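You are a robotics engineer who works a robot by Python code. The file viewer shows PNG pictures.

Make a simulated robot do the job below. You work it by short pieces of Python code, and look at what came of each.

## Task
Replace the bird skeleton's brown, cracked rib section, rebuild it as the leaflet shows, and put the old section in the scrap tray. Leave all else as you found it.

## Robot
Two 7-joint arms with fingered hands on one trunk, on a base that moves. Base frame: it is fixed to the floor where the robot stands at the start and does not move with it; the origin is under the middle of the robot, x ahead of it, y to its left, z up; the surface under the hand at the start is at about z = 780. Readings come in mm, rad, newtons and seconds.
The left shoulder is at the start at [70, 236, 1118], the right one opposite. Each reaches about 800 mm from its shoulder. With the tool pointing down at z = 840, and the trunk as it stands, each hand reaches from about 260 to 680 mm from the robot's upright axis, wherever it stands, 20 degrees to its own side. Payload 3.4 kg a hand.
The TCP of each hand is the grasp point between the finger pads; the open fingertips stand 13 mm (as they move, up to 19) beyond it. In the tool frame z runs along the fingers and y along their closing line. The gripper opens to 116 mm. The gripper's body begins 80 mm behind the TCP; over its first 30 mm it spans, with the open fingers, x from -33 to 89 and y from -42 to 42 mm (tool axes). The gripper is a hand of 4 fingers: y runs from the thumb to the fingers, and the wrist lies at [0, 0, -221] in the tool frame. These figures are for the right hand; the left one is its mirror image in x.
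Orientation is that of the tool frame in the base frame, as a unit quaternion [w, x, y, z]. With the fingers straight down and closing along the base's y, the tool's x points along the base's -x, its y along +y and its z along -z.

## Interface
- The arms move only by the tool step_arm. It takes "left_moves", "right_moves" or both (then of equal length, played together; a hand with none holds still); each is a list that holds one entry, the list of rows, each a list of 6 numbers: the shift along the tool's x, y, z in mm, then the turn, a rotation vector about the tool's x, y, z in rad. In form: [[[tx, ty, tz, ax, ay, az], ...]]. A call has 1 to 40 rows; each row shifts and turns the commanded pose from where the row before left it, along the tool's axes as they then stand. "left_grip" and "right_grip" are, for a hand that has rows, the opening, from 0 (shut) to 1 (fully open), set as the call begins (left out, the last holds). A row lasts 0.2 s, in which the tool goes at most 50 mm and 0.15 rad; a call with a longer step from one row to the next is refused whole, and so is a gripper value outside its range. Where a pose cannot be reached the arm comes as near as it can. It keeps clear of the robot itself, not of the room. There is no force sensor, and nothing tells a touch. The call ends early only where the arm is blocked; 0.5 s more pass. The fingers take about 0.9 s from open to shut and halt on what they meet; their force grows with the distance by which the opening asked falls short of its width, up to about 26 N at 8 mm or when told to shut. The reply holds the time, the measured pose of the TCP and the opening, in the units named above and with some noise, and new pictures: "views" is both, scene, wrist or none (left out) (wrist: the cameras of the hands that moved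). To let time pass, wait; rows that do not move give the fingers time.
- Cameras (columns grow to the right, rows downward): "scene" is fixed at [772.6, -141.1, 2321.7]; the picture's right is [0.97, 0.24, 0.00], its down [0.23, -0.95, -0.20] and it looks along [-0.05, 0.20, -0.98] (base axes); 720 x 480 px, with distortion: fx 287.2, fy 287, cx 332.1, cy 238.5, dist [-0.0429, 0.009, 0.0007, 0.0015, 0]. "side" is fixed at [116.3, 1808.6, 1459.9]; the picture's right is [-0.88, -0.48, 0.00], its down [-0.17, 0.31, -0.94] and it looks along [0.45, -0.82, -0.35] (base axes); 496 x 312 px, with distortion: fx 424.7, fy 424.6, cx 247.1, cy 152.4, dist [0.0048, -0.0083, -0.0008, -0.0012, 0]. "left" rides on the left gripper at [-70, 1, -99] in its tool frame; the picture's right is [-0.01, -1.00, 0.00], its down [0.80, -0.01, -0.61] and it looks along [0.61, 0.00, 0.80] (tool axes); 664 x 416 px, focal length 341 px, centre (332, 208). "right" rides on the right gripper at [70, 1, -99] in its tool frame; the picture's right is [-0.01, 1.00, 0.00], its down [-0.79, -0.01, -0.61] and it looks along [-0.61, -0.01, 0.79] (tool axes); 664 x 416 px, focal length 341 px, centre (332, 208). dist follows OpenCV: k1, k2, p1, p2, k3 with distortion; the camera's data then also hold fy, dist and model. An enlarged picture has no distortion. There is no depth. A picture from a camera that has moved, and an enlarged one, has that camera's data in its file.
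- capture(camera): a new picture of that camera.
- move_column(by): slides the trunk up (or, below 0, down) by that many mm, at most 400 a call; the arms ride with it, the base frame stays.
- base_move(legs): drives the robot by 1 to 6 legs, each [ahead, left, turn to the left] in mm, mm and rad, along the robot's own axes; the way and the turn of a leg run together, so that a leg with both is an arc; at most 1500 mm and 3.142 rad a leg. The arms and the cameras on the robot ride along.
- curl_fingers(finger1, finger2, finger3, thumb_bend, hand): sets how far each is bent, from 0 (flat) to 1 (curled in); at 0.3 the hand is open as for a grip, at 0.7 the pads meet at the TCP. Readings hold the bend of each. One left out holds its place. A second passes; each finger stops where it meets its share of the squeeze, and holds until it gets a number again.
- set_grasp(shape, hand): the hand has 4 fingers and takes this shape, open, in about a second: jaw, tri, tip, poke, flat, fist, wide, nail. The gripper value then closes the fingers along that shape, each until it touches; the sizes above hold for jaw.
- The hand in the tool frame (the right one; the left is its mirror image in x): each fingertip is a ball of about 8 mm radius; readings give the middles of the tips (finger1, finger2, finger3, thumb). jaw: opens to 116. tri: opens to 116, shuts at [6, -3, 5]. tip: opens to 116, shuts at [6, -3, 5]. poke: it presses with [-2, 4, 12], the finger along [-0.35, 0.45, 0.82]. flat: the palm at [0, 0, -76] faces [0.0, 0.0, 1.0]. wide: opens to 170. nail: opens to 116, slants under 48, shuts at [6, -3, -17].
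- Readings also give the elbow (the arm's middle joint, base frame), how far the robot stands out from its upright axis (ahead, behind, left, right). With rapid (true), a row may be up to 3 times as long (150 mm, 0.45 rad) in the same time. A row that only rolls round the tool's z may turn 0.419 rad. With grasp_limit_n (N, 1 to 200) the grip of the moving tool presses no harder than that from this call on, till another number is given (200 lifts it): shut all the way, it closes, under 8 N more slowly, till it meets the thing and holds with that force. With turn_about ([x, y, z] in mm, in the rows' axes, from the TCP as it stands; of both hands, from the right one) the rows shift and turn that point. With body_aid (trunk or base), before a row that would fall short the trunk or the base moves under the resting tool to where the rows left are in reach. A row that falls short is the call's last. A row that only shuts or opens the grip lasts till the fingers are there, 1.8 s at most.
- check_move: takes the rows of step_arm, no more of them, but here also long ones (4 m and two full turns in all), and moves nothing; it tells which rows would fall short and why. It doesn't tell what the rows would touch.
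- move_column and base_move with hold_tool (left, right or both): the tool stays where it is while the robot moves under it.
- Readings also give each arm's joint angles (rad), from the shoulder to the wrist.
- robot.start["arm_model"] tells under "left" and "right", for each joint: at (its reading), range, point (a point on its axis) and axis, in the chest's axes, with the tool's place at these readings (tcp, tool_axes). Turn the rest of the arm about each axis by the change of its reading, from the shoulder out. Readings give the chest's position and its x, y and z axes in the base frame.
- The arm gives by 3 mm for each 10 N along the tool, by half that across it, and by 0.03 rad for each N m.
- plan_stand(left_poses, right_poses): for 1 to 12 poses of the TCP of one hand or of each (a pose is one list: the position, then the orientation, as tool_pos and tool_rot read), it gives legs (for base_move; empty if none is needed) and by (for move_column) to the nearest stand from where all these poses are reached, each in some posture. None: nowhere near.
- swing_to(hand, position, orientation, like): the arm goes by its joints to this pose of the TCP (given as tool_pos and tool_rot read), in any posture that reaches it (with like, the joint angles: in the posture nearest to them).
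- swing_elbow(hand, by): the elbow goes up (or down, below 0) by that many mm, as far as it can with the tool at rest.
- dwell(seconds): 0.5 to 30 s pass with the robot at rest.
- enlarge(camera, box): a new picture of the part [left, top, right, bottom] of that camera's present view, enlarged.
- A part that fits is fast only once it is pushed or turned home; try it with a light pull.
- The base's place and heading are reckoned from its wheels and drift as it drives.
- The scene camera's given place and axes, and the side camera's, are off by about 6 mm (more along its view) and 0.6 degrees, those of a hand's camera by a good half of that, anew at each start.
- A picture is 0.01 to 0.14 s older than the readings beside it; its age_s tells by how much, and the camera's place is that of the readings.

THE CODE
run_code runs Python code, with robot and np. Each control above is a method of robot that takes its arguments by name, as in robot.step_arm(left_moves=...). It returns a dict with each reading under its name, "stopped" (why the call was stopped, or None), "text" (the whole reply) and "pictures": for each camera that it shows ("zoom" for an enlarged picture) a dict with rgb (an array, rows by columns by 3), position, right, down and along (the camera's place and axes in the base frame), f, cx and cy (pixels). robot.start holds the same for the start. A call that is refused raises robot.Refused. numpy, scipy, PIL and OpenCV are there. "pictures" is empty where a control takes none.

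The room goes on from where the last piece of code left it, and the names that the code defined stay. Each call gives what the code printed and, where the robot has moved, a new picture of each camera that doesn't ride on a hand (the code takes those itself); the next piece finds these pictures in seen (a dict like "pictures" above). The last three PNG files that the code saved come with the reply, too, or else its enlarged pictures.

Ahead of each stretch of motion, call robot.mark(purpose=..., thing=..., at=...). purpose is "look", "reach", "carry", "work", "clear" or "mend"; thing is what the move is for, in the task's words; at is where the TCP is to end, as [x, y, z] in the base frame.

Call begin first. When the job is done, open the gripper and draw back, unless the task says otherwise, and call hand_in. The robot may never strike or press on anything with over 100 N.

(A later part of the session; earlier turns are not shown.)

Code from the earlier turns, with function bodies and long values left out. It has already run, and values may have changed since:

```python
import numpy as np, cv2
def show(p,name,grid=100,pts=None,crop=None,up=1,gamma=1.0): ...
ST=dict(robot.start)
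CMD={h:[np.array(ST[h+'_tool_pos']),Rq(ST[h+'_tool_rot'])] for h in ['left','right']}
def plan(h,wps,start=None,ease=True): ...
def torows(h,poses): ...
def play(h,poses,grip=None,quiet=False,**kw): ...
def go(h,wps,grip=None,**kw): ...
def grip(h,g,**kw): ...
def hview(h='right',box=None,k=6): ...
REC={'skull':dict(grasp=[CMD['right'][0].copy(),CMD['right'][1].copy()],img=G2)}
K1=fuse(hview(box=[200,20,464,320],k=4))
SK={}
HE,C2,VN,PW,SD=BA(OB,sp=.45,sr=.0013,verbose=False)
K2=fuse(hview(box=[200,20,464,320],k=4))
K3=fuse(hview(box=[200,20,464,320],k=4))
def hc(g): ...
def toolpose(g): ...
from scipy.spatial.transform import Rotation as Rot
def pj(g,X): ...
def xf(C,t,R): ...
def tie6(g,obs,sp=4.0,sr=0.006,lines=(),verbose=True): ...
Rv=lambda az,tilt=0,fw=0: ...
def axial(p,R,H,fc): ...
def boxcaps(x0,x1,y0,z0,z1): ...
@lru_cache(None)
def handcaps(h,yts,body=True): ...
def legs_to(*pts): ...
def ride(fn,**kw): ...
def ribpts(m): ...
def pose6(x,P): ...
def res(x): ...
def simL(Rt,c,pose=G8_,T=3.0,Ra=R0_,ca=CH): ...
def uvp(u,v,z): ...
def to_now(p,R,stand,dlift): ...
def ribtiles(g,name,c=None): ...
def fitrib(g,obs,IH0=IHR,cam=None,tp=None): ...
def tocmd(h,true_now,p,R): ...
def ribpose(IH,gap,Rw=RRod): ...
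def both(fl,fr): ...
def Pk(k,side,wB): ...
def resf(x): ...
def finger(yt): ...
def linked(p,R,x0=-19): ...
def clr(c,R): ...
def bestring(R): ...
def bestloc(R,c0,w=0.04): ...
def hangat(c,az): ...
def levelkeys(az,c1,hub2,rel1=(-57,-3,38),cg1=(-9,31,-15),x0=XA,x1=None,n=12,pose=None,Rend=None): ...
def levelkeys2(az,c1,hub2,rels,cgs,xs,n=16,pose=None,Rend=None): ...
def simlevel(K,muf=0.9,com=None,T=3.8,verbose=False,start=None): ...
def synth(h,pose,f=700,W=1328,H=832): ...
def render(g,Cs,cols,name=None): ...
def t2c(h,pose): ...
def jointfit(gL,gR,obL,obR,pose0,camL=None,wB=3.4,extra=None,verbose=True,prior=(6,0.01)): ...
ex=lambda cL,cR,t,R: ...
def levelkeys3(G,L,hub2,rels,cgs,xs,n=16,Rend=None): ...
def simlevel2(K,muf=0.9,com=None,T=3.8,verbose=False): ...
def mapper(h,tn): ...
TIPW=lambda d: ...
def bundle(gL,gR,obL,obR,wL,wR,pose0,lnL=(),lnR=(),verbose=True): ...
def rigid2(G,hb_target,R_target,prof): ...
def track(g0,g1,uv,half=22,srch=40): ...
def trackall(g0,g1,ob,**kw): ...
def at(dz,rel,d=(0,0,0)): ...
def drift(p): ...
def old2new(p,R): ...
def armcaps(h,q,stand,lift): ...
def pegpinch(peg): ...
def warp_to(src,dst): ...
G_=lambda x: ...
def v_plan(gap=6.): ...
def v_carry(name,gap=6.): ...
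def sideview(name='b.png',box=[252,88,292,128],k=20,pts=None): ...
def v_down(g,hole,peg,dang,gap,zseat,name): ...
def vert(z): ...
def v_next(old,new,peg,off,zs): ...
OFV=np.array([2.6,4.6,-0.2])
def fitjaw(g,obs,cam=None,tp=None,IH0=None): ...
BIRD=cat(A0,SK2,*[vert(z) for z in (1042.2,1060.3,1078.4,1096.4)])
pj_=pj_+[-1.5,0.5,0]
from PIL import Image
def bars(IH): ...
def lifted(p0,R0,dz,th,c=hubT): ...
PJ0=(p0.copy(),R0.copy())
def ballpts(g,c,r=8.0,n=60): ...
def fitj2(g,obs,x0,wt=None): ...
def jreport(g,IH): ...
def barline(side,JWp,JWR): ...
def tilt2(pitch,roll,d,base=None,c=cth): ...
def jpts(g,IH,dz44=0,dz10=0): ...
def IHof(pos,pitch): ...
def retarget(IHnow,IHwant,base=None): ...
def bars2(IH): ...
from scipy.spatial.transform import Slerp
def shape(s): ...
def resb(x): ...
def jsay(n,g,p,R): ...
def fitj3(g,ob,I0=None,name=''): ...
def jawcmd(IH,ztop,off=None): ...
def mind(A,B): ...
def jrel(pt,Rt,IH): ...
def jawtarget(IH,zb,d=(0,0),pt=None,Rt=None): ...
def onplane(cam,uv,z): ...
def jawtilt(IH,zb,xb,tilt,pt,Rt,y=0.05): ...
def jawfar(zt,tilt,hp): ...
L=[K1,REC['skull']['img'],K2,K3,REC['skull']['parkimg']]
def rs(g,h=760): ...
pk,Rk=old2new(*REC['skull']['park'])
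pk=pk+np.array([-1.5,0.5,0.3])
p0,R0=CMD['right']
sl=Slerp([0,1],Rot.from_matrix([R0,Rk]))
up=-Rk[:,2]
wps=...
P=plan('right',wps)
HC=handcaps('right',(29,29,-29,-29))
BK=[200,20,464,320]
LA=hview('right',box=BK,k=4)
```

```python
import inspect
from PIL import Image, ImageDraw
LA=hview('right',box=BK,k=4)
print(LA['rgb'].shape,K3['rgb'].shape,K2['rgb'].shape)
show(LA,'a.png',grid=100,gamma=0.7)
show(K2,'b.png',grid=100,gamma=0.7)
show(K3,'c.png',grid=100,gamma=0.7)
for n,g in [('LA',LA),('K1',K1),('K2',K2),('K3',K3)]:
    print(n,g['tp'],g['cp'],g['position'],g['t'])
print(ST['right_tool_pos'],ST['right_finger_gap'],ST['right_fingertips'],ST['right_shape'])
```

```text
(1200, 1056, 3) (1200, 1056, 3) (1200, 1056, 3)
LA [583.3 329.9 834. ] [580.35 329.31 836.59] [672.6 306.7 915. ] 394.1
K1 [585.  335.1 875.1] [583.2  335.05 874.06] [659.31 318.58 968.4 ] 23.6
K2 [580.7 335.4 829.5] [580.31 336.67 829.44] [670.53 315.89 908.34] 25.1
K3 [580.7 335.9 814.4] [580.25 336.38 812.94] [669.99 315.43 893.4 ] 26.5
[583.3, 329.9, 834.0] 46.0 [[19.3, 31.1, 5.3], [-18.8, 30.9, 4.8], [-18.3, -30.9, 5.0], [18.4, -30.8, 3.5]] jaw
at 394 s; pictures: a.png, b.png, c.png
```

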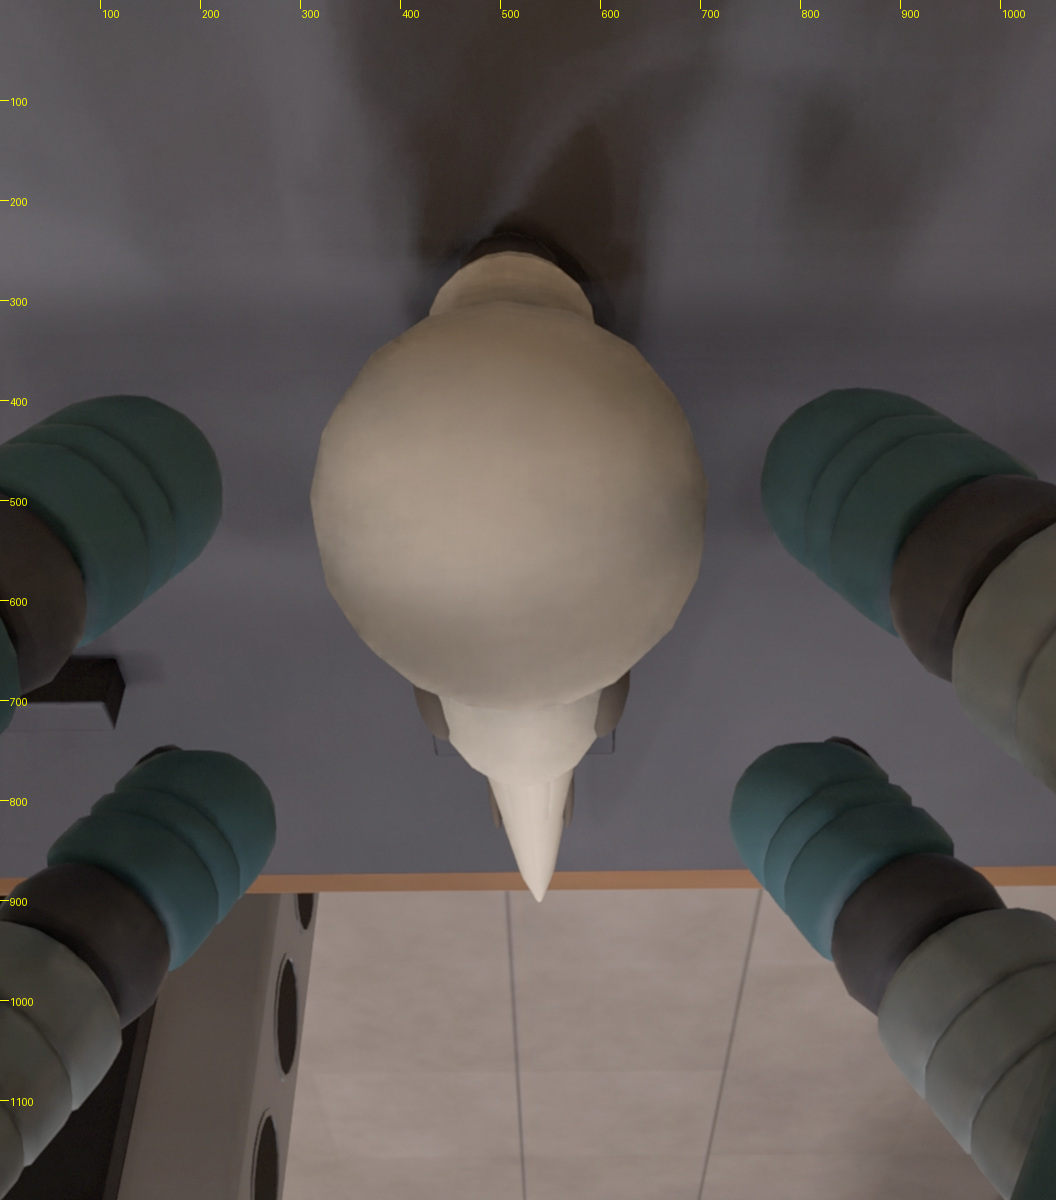

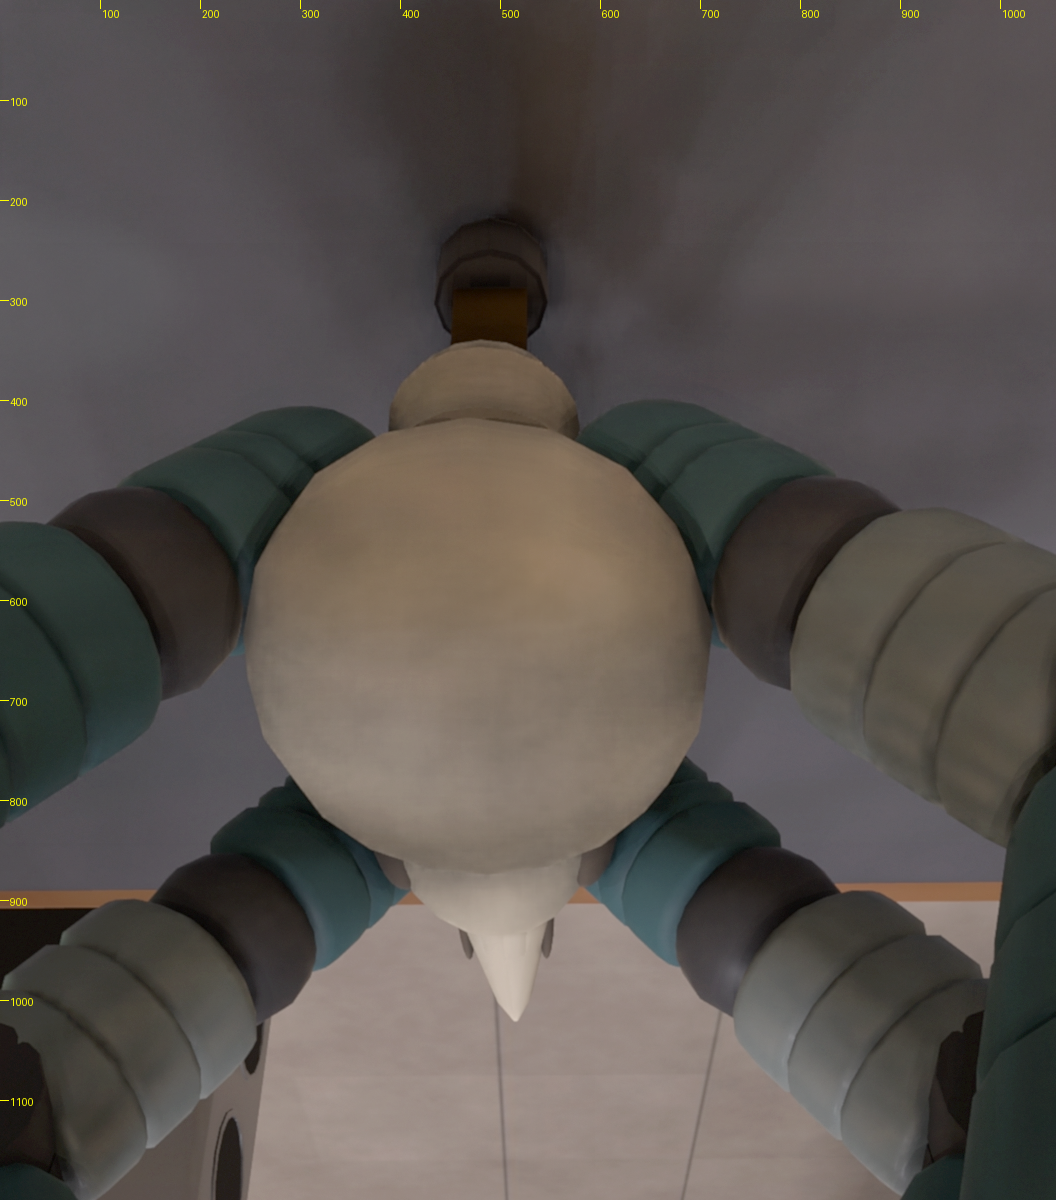

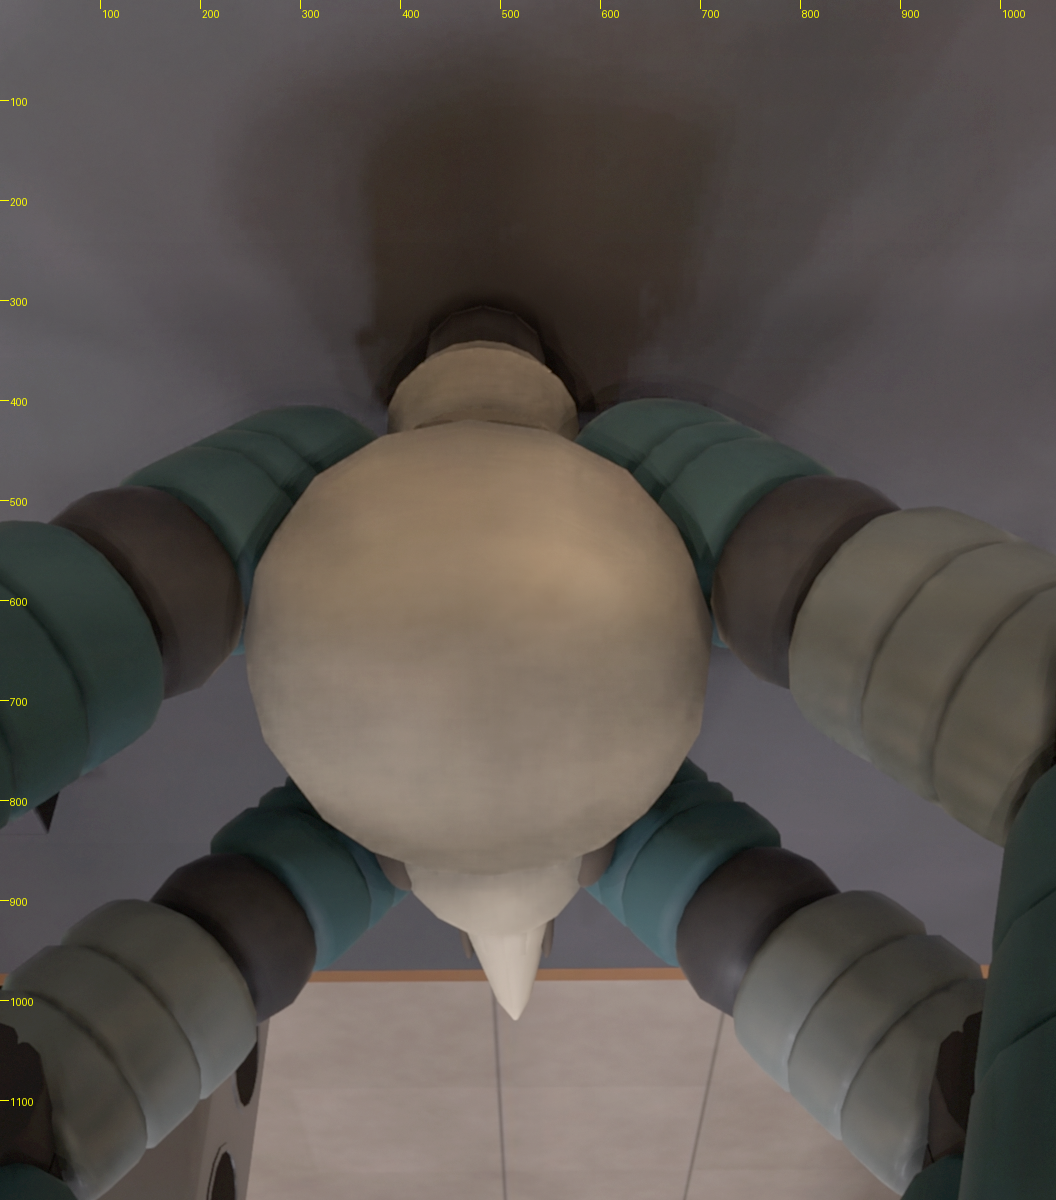

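```python
import dis,io,contextlib
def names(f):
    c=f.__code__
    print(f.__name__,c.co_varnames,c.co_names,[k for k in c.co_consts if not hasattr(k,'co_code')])
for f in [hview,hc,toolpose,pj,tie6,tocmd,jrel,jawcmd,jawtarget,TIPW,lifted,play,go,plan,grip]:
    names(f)
print(LA.keys(),K3.keys())
print(toolpose(LA))
for g in (LA,K3):
    p,R=toolpose(g)
    print(R.T@(g['position']-p), R.T@g['right'],R.T@g['down'],R.T@g['along'])
```

```text
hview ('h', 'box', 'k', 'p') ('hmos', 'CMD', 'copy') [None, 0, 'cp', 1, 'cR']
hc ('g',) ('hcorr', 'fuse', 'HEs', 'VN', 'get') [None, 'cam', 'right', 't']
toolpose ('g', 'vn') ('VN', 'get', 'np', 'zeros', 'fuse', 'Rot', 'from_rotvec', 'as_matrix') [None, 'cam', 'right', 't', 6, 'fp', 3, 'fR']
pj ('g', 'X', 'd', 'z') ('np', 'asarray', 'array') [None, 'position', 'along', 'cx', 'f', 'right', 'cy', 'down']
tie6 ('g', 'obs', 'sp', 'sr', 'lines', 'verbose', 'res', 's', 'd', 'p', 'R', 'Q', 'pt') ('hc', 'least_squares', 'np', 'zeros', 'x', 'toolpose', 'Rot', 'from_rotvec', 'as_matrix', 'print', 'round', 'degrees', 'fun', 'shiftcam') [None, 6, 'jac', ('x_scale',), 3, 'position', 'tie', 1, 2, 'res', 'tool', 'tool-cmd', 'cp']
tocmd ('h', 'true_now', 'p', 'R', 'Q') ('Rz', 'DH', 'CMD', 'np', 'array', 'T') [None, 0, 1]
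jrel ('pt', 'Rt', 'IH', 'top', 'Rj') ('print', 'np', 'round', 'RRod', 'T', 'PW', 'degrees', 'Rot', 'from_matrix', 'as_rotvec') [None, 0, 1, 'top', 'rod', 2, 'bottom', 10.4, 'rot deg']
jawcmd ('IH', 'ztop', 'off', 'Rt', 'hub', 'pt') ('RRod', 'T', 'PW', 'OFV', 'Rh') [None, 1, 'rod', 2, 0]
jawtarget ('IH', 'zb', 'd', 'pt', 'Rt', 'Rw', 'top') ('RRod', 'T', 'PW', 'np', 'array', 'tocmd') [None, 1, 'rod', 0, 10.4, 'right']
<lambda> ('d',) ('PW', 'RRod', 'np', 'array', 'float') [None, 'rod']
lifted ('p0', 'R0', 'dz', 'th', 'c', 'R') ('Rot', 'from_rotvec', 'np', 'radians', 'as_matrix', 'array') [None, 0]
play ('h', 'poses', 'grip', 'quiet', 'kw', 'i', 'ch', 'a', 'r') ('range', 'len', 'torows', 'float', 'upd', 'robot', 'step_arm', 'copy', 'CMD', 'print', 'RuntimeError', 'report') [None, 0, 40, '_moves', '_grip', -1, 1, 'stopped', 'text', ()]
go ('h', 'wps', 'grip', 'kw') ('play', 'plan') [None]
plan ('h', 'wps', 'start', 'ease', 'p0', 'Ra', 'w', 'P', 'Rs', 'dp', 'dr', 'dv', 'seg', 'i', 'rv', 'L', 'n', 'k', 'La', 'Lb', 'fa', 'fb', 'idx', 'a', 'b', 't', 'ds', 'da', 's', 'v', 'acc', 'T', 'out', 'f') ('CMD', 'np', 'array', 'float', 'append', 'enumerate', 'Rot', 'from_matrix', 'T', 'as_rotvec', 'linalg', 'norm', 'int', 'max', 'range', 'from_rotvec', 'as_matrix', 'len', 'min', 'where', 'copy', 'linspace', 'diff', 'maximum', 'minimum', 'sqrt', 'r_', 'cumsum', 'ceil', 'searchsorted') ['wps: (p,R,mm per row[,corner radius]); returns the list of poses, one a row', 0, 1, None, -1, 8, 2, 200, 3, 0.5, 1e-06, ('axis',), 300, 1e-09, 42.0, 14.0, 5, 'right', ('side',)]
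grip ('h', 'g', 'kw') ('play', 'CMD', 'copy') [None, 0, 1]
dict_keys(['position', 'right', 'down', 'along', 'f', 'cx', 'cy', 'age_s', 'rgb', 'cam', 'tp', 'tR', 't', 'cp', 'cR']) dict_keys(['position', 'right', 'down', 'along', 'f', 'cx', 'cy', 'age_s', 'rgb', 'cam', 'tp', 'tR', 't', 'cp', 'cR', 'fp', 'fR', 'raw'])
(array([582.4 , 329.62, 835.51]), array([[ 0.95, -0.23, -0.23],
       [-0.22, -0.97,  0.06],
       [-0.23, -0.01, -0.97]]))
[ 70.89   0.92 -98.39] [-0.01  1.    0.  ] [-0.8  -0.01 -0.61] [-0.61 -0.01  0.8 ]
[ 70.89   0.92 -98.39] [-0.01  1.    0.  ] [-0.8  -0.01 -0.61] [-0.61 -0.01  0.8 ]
at 394 s; pictures: none, as the robot has not moved
```

```python
import cv2
from scipy.optimize import least_squares
from scipy.ndimage import map_coordinates, gaussian_filter
def camtool(g):
    gg=hc(g); p,R=toolpose(gg)
    return dict(position=R.T@(gg['position']-p),right=R.T@gg['right'],down=R.T@gg['down'],along=R.T@gg['along'],f=g['f'],cx=g['cx'],cy=g['cy'])
CT=camtool(LA); print(CT); print(camtool(K3))
def rayT(c,uv):
    d=c['along']+(uv[0]-c['cx'])/c['f']*c['right']+(uv[1]-c['cy'])/c['f']*c['down']
    return d/np.linalg.norm(d)
def outline(g,c0,r0,angs,w=14):
    im=gaussian_filter(g['rgb'].astype(float)[...,0],1.0)
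    pts=[]
    for a in np.radians(angs):
        rr=np.arange(r0-w,r0+w,0.25)
        u=c0[0]+rr*np.cos(a); v=c0[1]+rr*np.sin(a)
        pr=map_coordinates(im,[v,u],order=1)
        d=-np.gradient(pr)
        i=np.argmax(d)
        pts.append((u[i],v[i]))
    return np.array(pts)
def conefit(c,pts):
    Dd=np.array([rayT(c,p) for p in pts])
    n,_,_,_=np.linalg.lstsq(Dd,np.ones(len(Dd)),rcond=None)
    ca=1/np.linalg.norm(n); ax=n*ca
    res=(np.arccos(Dd@ax)-np.arccos(ca))*c['f']
    return ax,np.arccos(ca),res
angs=list(range(-60,50,5))+list(range(135,242,5))
pA=outline(LA,(509,503),200,angs); pK=outline(K3,(478,645),230,angs)
aA,hA,rA=conefit(CT,pA); aK,hK,rK=conefit(CT,pK)
print(np.round(rA,1),np.round(rK,1))
IHs=REC['skull']['IH']
cK=IHs[0]+IHs[1]@SK['cran']; print('model cran',cK,np.linalg.norm(cK-CT['position']))
Rc=np.linalg.norm(cK-CT['position'])*np.sin(hK); print('Rc',Rc)
print('K3',CT['position']+aK*Rc/np.sin(hK)); print('LA',CT['position']+aA*Rc/np.sin(hA))
for k in SK: print(k,pj(CT,IHs[0]+IHs[1]@SK[k]))
```

```text
{'position': array([  70.67,    2.9 , -100.19]), 'right': array([-0.01,  1.  , -0.  ]), 'down': array([-0.8 , -0.01, -0.6 ]), 'along': array([-0.6, -0. ,  0.8]), 'f': 1364.4, 'cx': 528, 'cy': 752}
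{'position': array([  70.67,    2.9 , -100.19]), 'right': array([-0.01,  1.  , -0.  ]), 'down': array([-0.8 , -0.01, -0.6 ]), 'along': array([-0.6, -0. ,  0.8]), 'f': 1364.4, 'cx': 528, 'cy': 752}
[ 0.3  0.9  1.3 -0.8 -1.4 -0.6 -0.7 -0.7 -1.9 -7.2 -2.3  2.7 -1.4 -4.  -0.7  0.5  2.4  2.   1.8  3.2  3.3  2.1 -0.2 -0.6 -1.2 -0.8  1.2 -1.4 -2.6 -2.8 -1.7
  0.1  0.2 -0.7  0.1  1.7  0.7 -0.1 -1.1 -0.1  2.5  3.5  2.   2.1] [ -4.   -1.8   1.1  -0.4  -0.9   0.2   1.5   0.7   0.5   0.3   2.3  -7.   -2.6  -4.9 -11.6   2.6   5.5   4.5   3.4   3.6   2.8   3.8  -2.9  -4.4  -4.   -2.9
   0.4  -0.7  -1.2  -0.1   0.1   1.9   1.3   1.    1.6   2.8   1.5   0.7  -0.    0.8   3.6   1.2  -0.8  -0.6]
model cran [ 13.93  -1.15 -11.47] 105.38646438355046
Rc 17.52905438303165
K3 [ 13.59  -1.22 -11.7 ]
LA [14.32  1.02 10.22]
jb [352.93 553.71]
jf [453.83 839.68]
nos [467.12 919.72]
eye [398.08 806.15]
cran [479.09 645.09]
beak [ 515.84 1015.27]
at 394 s; pictures: none, as the robot has not moved
```

```python
def onsphere(c,uv,C,r,far=True):
    d=rayT(c,uv); o=c['position']-C
    b=o@d; q=b*b-(o@o-r*r)
    t=-b+np.sqrt(q)*(1 if far else -1)
    return c['position']+t*d
Lb=np.linalg.norm(SK['beak']-SK['cran'])
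CA=CT['position']+aA*Rc/np.sin(hA); CK=CT['position']+aK*Rc/np.sin(hK)
for nm,C,bt in (('LA',CA,(539.5,902)),('K3',CK,(515,1020))):
    B=onsphere(CT,bt,C,Lb); v=B-C
    print(nm,B,'yaw',np.degrees(np.arctan2(v[1],-v[0])),'pitch',np.degrees(np.arctan2(v[2],-v[0])))
# hub outline
def hubpts(g,c0,r0,angs): 
    return outline(g,c0,r0,angs,w=12)
hA_=hubpts(LA,(511,330),80,range(-160,-19,10)); hK_=hubpts(K3,(483,432),92,range(-165,-14,10))
print(hA_.round(1).tolist()); print(hK_.round(1).tolist())
# fit circle in plane perpendicular to the skull's up axis
def hubfit(pts,C,Rs):
    up=Rs[:,2]; hb=C-Rs@SK['cran']
    X=[]
    for p in pts:
        d=rayT(CT,p); t=((hb-CT['position'])@up)/(d@up); X.append(Rs.T@(CT['position']+t*d-hb))
    X=np.array(X)
    s=least_squares(lambda q:np.hypot(X[:,0]-q[0],X[:,1]-q[1])-q[2],[0,0,8])
    return s.x,s.fun.round(2)
print(hubfit(hA_,CA,IHs[1])); print(hubfit(hK_,CK,IHs[1]))
```

```text
LA [-74.18   3.69  53.11] yaw 1.7293786359896541 pitch 25.85416025162249
K3 [-75.36   0.01  30.34] yaw 0.788271630093326 pitch 25.297625968712055
[[433.2, 301.7], [439.8, 288.9], [449.7, 278.6], [460.1, 269.3], [471.9, 262.2], [483.9, 255.5], [497.4, 252.7], [511.0, 250.2], [524.7, 252.4], [537.8, 256.2], [550.4, 261.8], [561.5, 269.9], [571.9, 278.9], [581.8, 289.1], [588.8, 301.7]]
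[[388.3, 406.6], [395.3, 391.1], [405.4, 377.7], [417.2, 366.2], [429.7, 355.8], [444.0, 348.4], [459.1, 342.7], [475.0, 340.6], [490.9, 341.6], [506.7, 343.4], [521.4, 349.8], [534.8, 358.1], [547.2, 367.8], [559.2, 378.7], [568.2, 392.3], [575.7, 407.2]]
(array([-1.87,  0.16,  8.24]), array([ 0.09,  0.04, -0.13, -0.12, -0.13,  0.07,  0.05,  0.21,  0.09,  0.02, -0.03, -0.15, -0.14,  0.02,  0.1 ]))
(array([-2.07,  0.37,  8.34]), array([ 0.2 , -0.01, -0.17, -0.23, -0.09, -0.01,  0.15,  0.16,  0.1 ,  0.18,  0.02, -0.13, -0.2 , -0.09, -0.05,  0.16]))
at 394 s; pictures: none, as the robot has not moved
```

```python
upT=IHs[1][:,2]
Rs_now=Rot.from_rotvec(upT*np.radians(1.0)).as_matrix()@IHs[1]
v=Rs_now@(SK['beak']-SK['cran']); v0=IHs[1]@(SK['beak']-SK['cran'])
print(np.degrees(np.arctan2(v[1],-v[0])),np.degrees(np.arctan2(v0[1],-v0[0])))
Rd=Rs_now@IHs[1].T
pd=CA-Rd@(CK+np.array([0,0.3,0]))
print(pd,np.degrees(Rot.from_matrix(Rd).as_rotvec()))
p0,R0=CMD['right']
pk2=p0+R0@pd; Rk2=R0@Rd
print(pk2,pk)
robot.mark(purpose='reach',thing='skull',at=[float(x) for x in pk2])
pm=p0+R0@np.array([pd[0],pd[1],6.0])
go('right',[(pm,Rk2,6,3),(pk2,Rk2,6)])
LB=hview('right',box=BK,k=4)
show(LB,'a.png',grid=100,gamma=0.7)
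pB=outline(LB,(482,645),230,angs); aB,hB,rB=conefit(CT,pB); CB=CT['position']+aB*Rc/np.sin(hB); print(CB,CK,np.abs(rB).max())
```

```text
1.9073905351829066 0.8242935472995466
[ 0.75  2.22 21.91] [-0.23 -0.   -0.97]
[575.62 328.23 815.09] [574.94 330.67 813.24]
right t 395.4 pos [577.7 327.8 813.8] off [ 2.08 -0.43 -1.29] rot(mrad) [ 7.75 -5.12 -6.75] gap 46.0 q [1.004, 0.731, -1.714, 1.395, 1.379, -1.162, 2.272]
[ 13.61  -1.51 -10.56] [ 13.59  -1.22 -11.7 ] 17.328321985518727
at 395 s; pictures: scene, side, a.png
```

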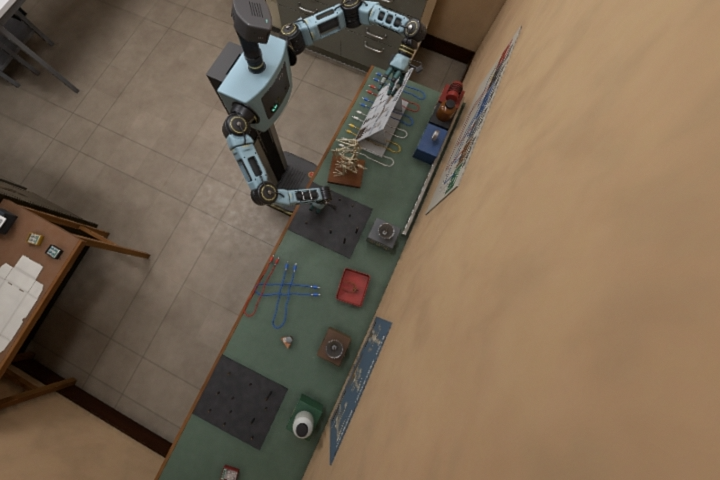

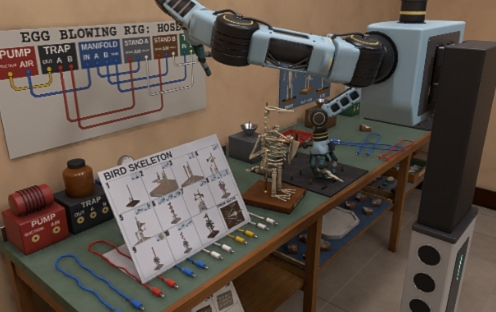

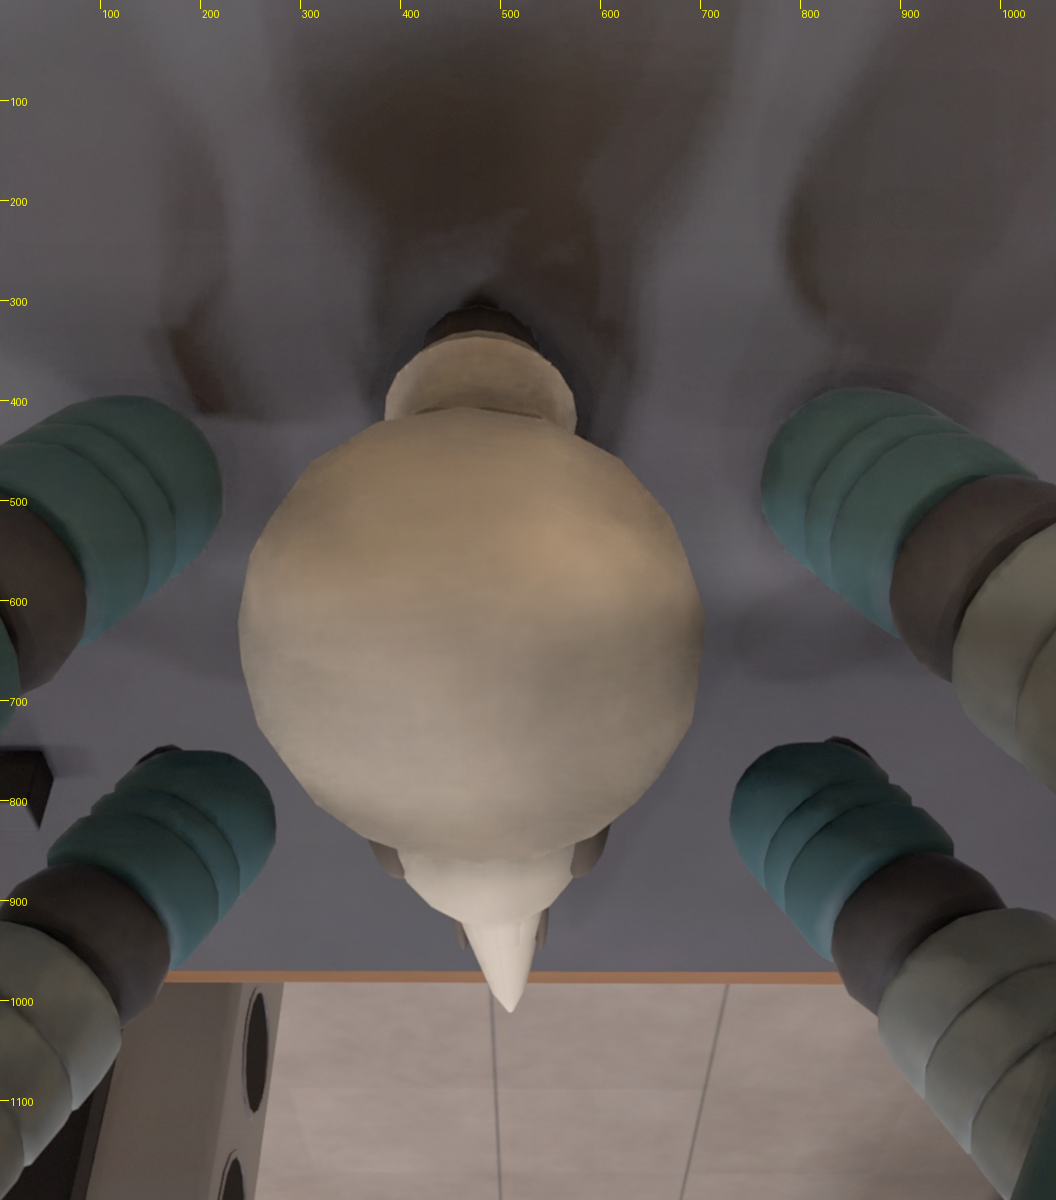

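```python
p0,R0=CMD['right']
play('right',[(p0+R0@np.array([0,-0.1,0.6]),R0)]*3,grip=0.0,grasp_limit_n=12)
LC=hview('right',box=BK,k=4)
show(LC,'a.png',grid=100,gamma=0.7)
print(ST['right_fingertips'],ST['right_finger_gap'])
def cranium(g,c0=(479,645)):
    p=outline(g,c0,230,angs)
    for it in range(3):
        a,h,r=conefit(CT,p); keep=np.abs(r)<max(4,np.percentile(np.abs(r),85)); p=p[keep]
    a,h,r=conefit(CT,p)
    return CT['position']+a*17.53/np.sin(h),pj(CT,CT['position']+a*100)
print(cranium(LC),cranium(K3),cranium(K2),cranium(K1))
```

```text
right t 397.6 pos [577.8 327.5 811.7] off [ 2.29 -0.86 -2.81] rot(mrad) [ 7.75 -5.12 -6.75] gap 13.6 q [1.0, 0.728, -1.714, 1.389, 1.379, -1.161, 2.271]
[[18.6, 13.6, 4.9], [-19.1, 13.9, 4.5], [-19.1, -14.8, 3.6], [18.8, -13.6, 3.9]] 13.6
(array([ 13.93,  -0.94, -13.21]), array([481.22, 657.44])) (array([ 13.76,  -1.17, -12.02]), array([478.65, 650.94])) (array([ 13.94,  -1.2 , -12.21]), array([478.1 , 650.32])) (array([ 13.93,  -1.03, -11.17]), array([480.75, 643.01]))
at 398 s; pictures: scene, side, a.png
```

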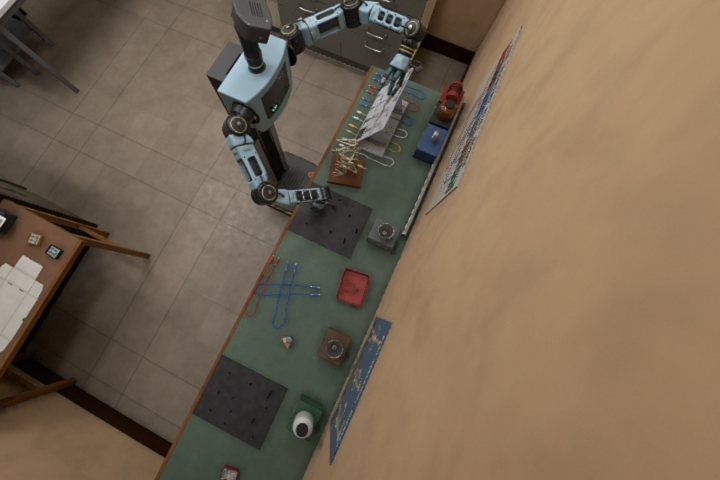

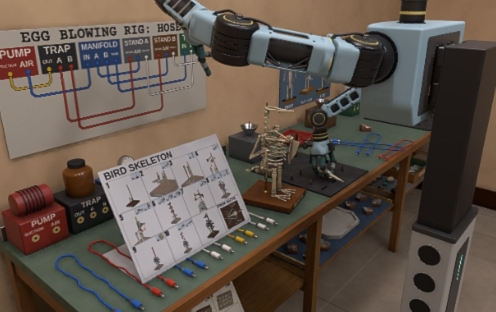

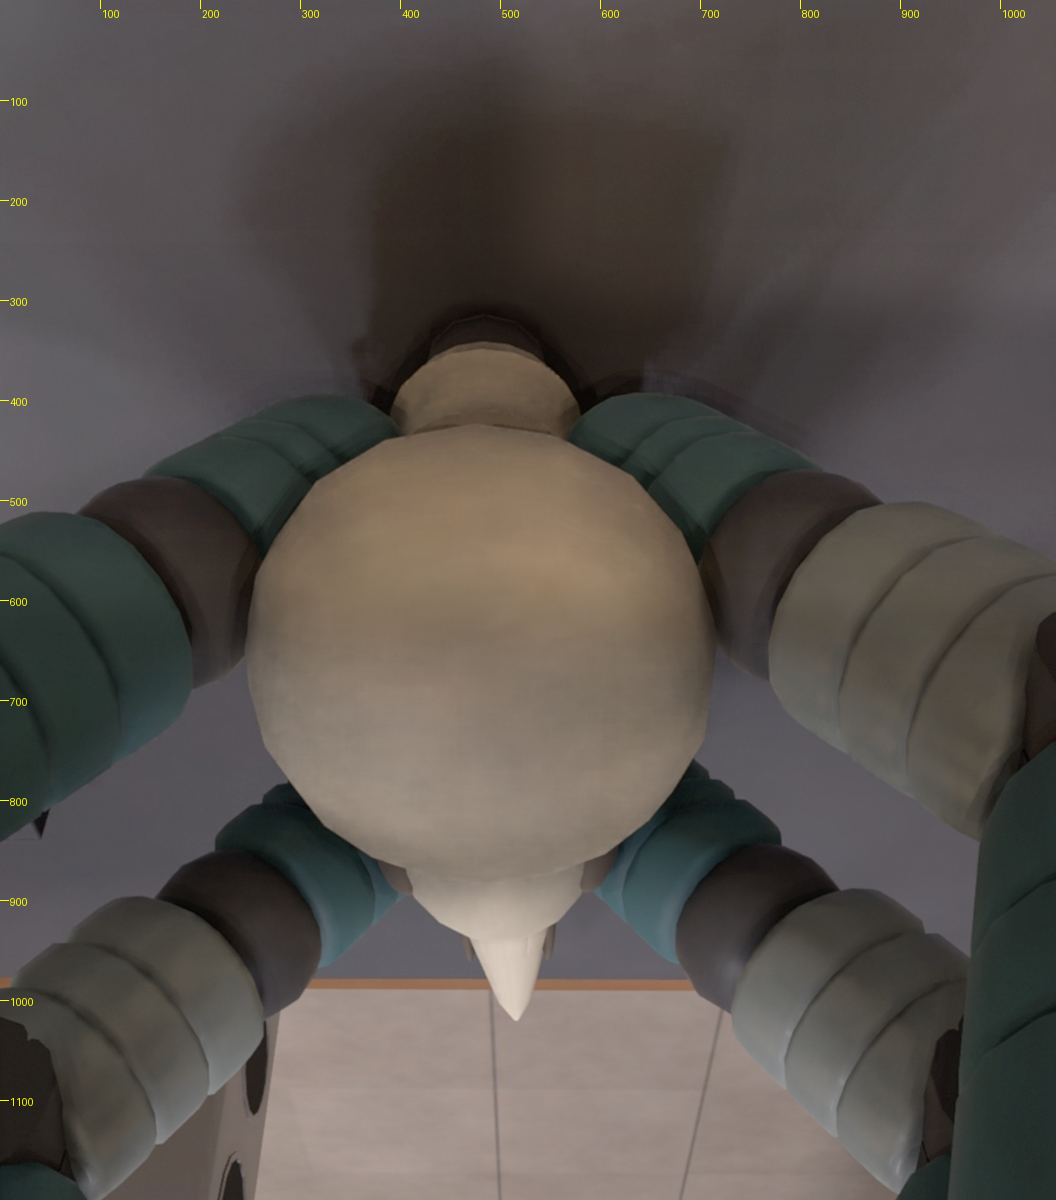

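```python
p0,R0=CMD['right']; pG,RG=p0.copy(),R0.copy()
robot.mark(purpose='carry',thing='skull',at=[float(x) for x in p0+np.array([0,0,22])])
go('right',[(p0+np.array([0,0,22.]),R0,5)])
LD=hview('right',box=BK,k=4)
show(LD,'a.png',grid=100,gamma=0.6)
print(ST['right_fingertips'],ST['right_finger_gap'])
print(cranium(LD))
```

```text
right t 399.0 pos [578.8 327.2 833.8] off [ 3.29 -1.16 -2.71] rot(mrad) [ 5.57 -6.89 -6.55] gap 13.7 q [1.033, 0.77, -1.698, 1.464, 1.381, -1.204, 2.295]
[[18.6, 13.6, 4.9], [-19.1, 13.9, 4.5], [-19.1, -14.8, 3.6], [18.8, -13.6, 3.9]] 13.7
(array([ 13.98,  -0.48, -12.65]), array([487.44, 652.87]))
at 399 s; pictures: scene, side, a.png
```

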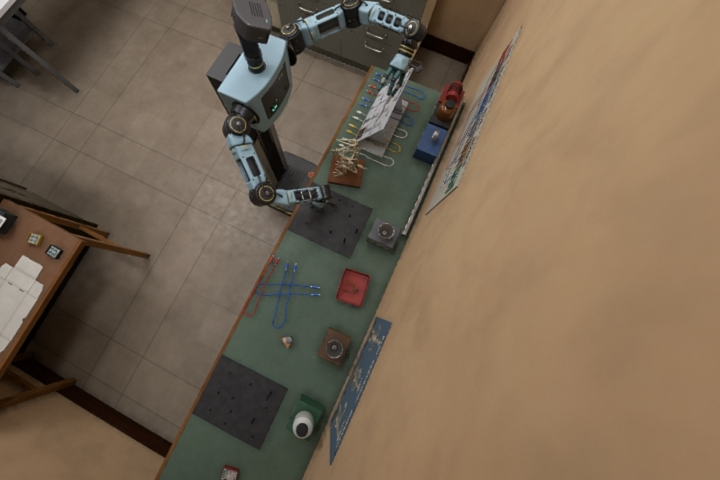

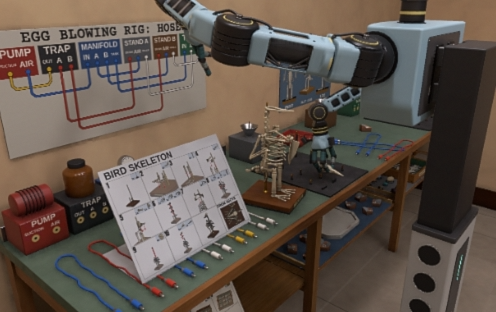

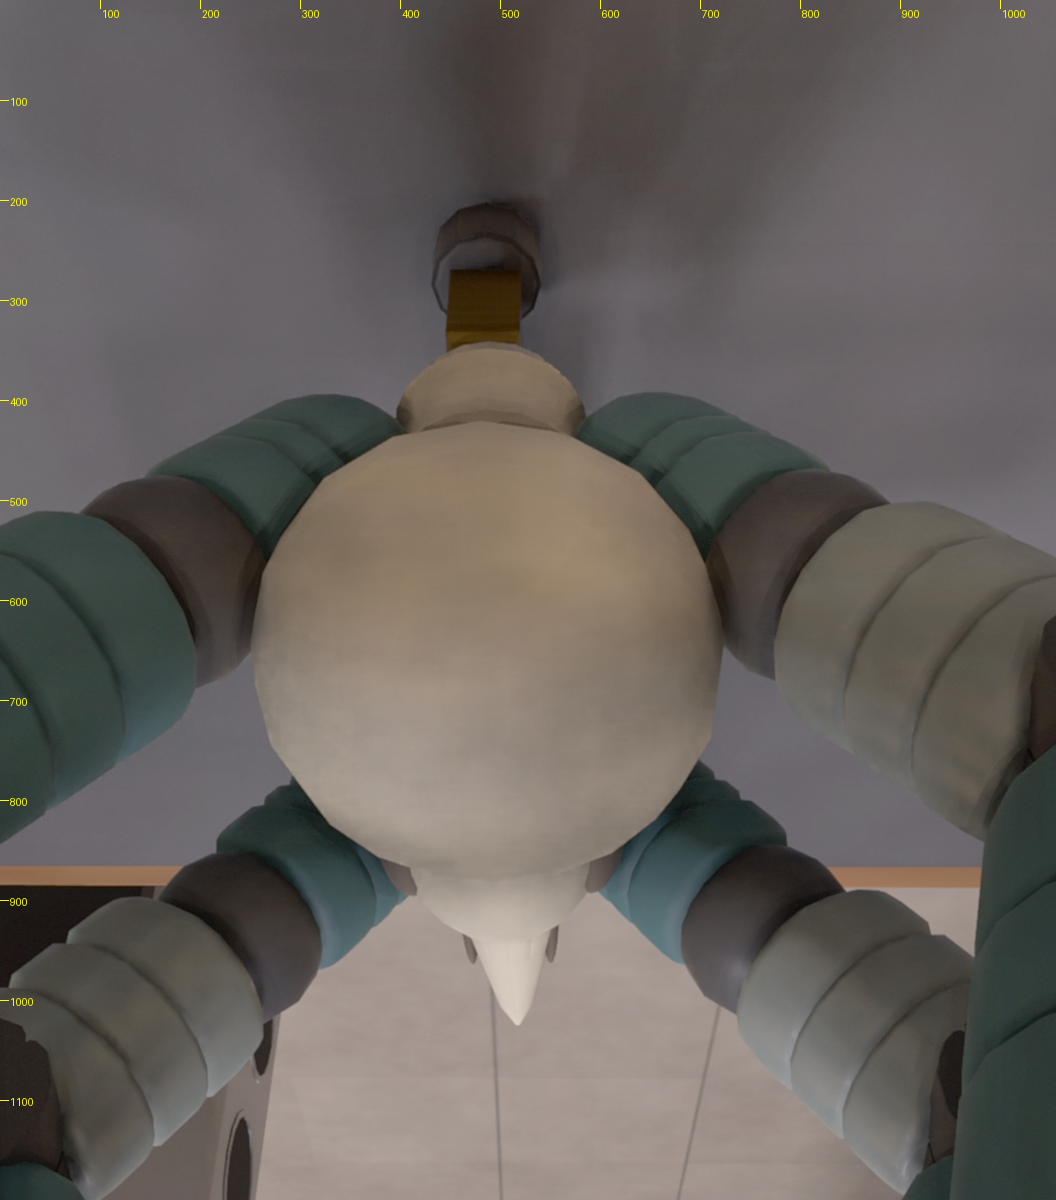

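```python
show(LD,'a.png',grid=20,crop=[380,180,600,450],up=4,gamma=0.5)
show(LB,'b.png',grid=20,crop=[370,270,600,450],up=4,gamma=0.5)
show(LC,'c.png',grid=20,crop=[370,270,600,450],up=4,gamma=0.5)
print(PW['P2'])
for g in (LA,LB,LC,LD): print(toolpose(hc(g))[0],g['tp'],g['cp'])
```

```text
[599.02 333.72 806.88]
[582.4  329.62 835.51] [583.3 329.9 834. ] [580.35 329.31 836.59]
[576.85 328.07 814.55] [577.7 327.8 813.8] [575.62 328.23 815.09]
[577.18 328.11 812.82] [577.8 327.5 811.7] [575.51 328.36 814.51]
[577.75 327.61 834.81] [578.8 327.2 833.8] [575.51 328.36 836.51]
at 399 s; pictures: a.png, b.png, c.png
```

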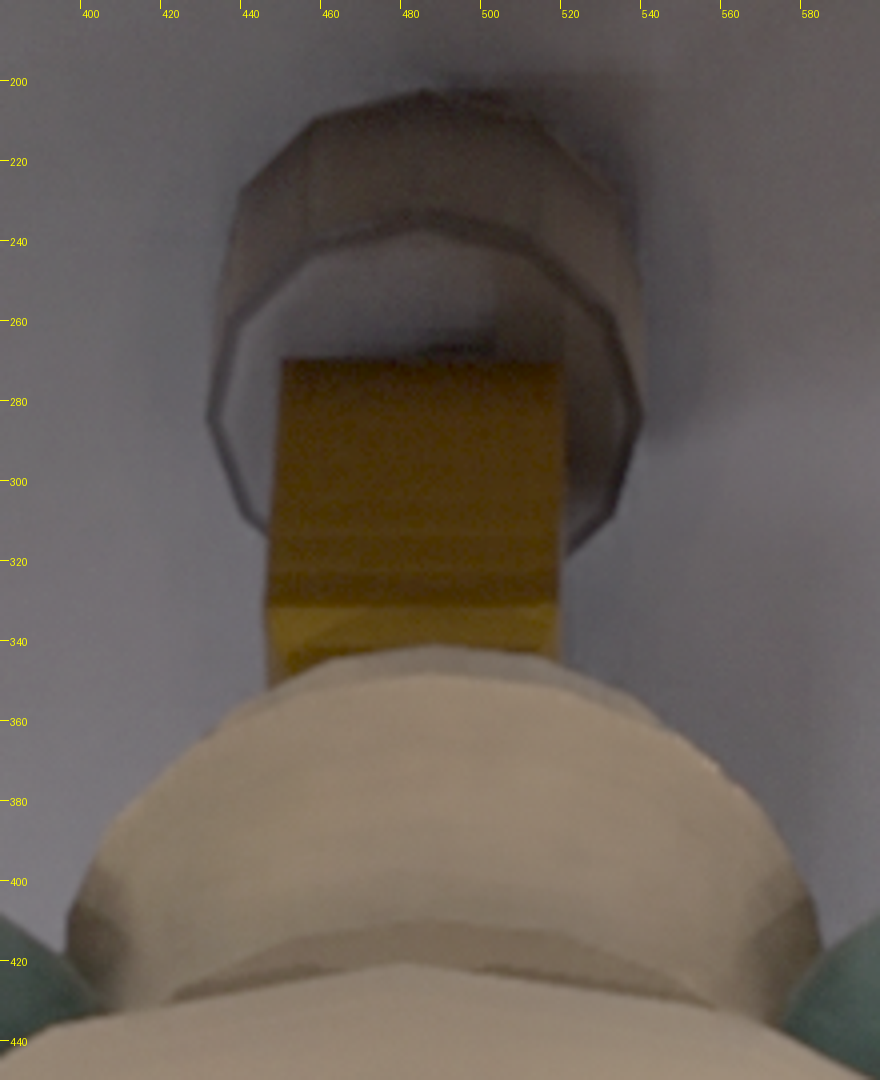

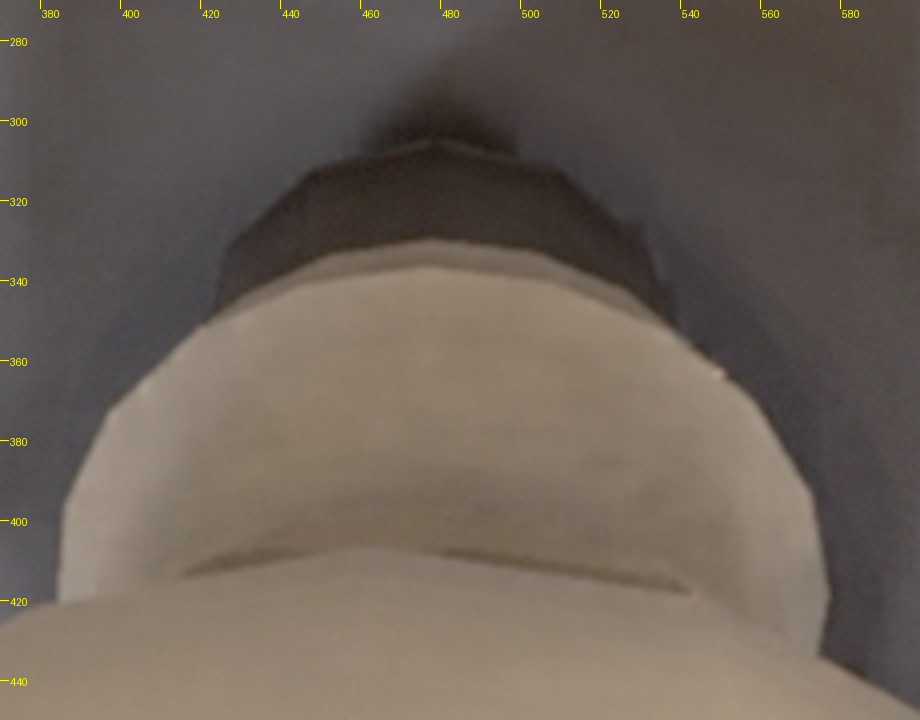

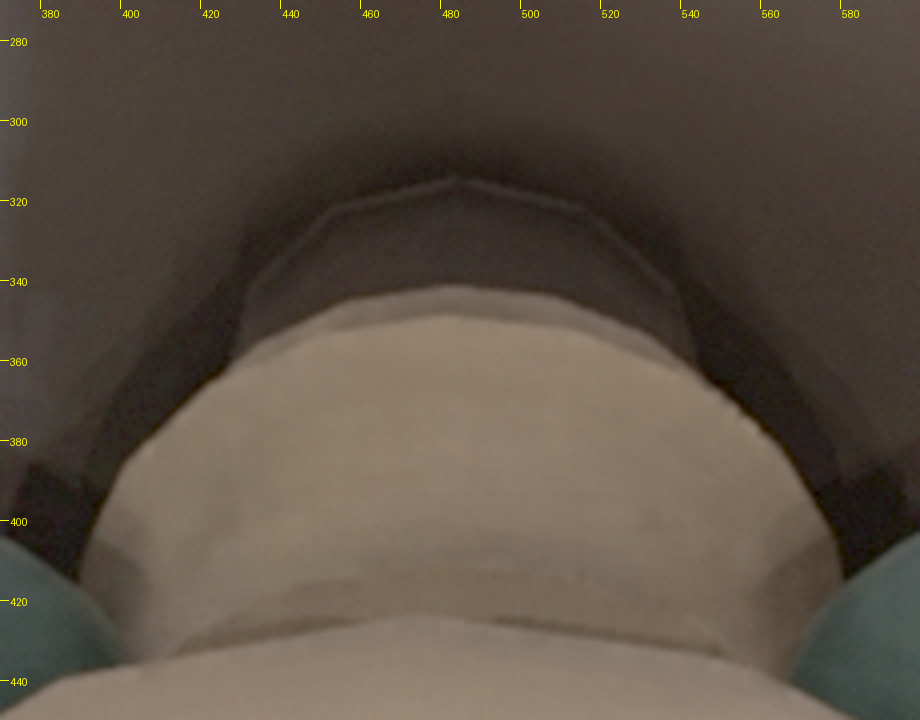

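```python
obsP={'LD':(LD,[(440,228),(458.5,210),(486.5,202.5),(514,211),(533,229)]),
      'LB':(LB,[(427,331.5),(448,312.5),(479,304.5),(509.5,313),(530,333)]),
      'LC':(LC,[(432,341.5),(453,321.5),(484.5,313.5),(516,322),(537,342)])}
def footfit(g,uvs,z):
    c=hc(g); X=np.array([onplane(c,uv,z) for uv in uvs])
    def res(q):
        a=q[3]+np.radians([60,30,0,-30,-60])
        return np.c_[q[0]+q[2]*np.cos(a)-X[:,0],q[1]+q[2]*np.sin(a)-X[:,1]].ravel()
    s=least_squares(res,[X[2,0]-5,X[2,1],5,-0.22]); return s.x
for z in (784,786,788,790,792):
    print(z,[ (k,np.round(footfit(g,u,z),2).tolist()) for k,(g,u) in obsP.items()])
```

```text
784 [('LD', [592.44, 326.32, 5.6, -0.24]), ('LB', [592.59, 326.78, 5.62, -0.24]), ('LC', [592.88, 326.22, 5.68, -0.23])]
786 [('LD', [593.57, 325.99, 5.51, -0.24]), ('LB', [593.9, 326.39, 5.52, -0.24]), ('LC', [594.21, 325.83, 5.58, -0.23])]
788 [('LD', [594.69, 325.66, 5.43, -0.24]), ('LB', [595.21, 326.0, 5.41, -0.24]), ('LC', [595.54, 325.44, 5.47, -0.23])]
790 [('LD', [595.82, 325.33, 5.34, -0.24]), ('LB', [596.52, 325.6, 5.31, -0.24]), ('LC', [596.88, 325.05, 5.37, -0.23])]
792 [('LD', [596.94, 325.0, 5.26, -0.24]), ('LB', [597.83, 325.21, 5.21, -0.24]), ('LC', [598.21, 324.67, 5.27, -0.23])]
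at 399 s; pictures: none, as the robot has not moved
```

```python
zm=786.5
F={k:footfit(g,u,zm) for k,(g,u) in obsP.items()}
def zon(g,xy,v):
    c=hc(g); s=least_squares(lambda q:pj(c,[xy[0],xy[1],q[0]])[1]-v,[795.]); return s.x[0]
f=F['LD']; e=np.array([np.cos(f[3]),np.sin(f[3])])
print('base top',zon(LD,f[:2]+e*5.5,232.5),'peg bottom',zon(LD,f[:2]+e*1.75,269.5),'shoulder',zon(LD,f[:2]+e*1.75,331))
zs=zon(LD,f[:2]+e*1.75,269.5)
# hub rim in LB on the seat plane
rimB=[(422.5,349.5),(452,333.5),(478.5,329.5),(505,333.5),(529,344.5)]
f=F['LB']; e=np.array([np.cos(f[3]),np.sin(f[3])]); n=np.array([-e[1],e[0]])
for z in (zs-1,zs,zs+1,zs+2):
    X=np.array([onplane(hc(LB),uv,z) for uv in rimB])[:,:2]-f[:2]
    print(round(z,1),np.c_[X@e,X@n,np.hypot(*X.T)].round(2).tolist())
rim2=[(386,395),(398,371),(420,351),(448,340),(477,336.5),(507,340),(535,351),(558,369),(573,393),(577.5,419)]
for z in (zs,zs+1,zs+2,zs+3):
    X=np.array([onplane(hc(LB),uv,z) for uv in rim2])[:,:2]-f[:2]; X=np.c_[X@e,X@n]
    s=least_squares(lambda q:np.hypot(X[:,0]-q[0],X[:,1]-q[1])-q[2],[0,0,8]); print(round(z,1),s.x.round(2),np.abs(s.fun).max().round(2))
```

```text
base top 792.10074415508 peg bottom 792.4652932485399 shoulder 803.1410328790581
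791.5 [[4.15, 4.84, 6.37], [5.82, 2.18, 6.21], [6.26, -0.14, 6.26], [5.9, -2.46, 6.39], [4.83, -4.57, 6.65]]
792.5 [[4.83, 4.75, 6.77], [6.48, 2.12, 6.82], [6.91, -0.18, 6.92], [6.56, -2.47, 7.01], [5.5, -4.57, 7.15]]
793.5 [[5.5, 4.67, 7.22], [7.14, 2.07, 7.43], [7.57, -0.21, 7.57], [7.22, -2.48, 7.63], [6.17, -4.56, 7.67]]
794.5 [[6.18, 4.59, 7.69], [7.8, 2.01, 8.05], [8.22, -0.25, 8.23], [7.88, -2.5, 8.26], [6.84, -4.55, 8.21]]
792.5 [-2.66 -0.24  8.94] 0.06
793.5 [-1.92 -0.27  8.85] 0.06
794.5 [-1.17 -0.31  8.76] 0.06
795.5 [-0.42 -0.34  8.68] 0.06
at 399 s; pictures: none, as the robot has not moved
```

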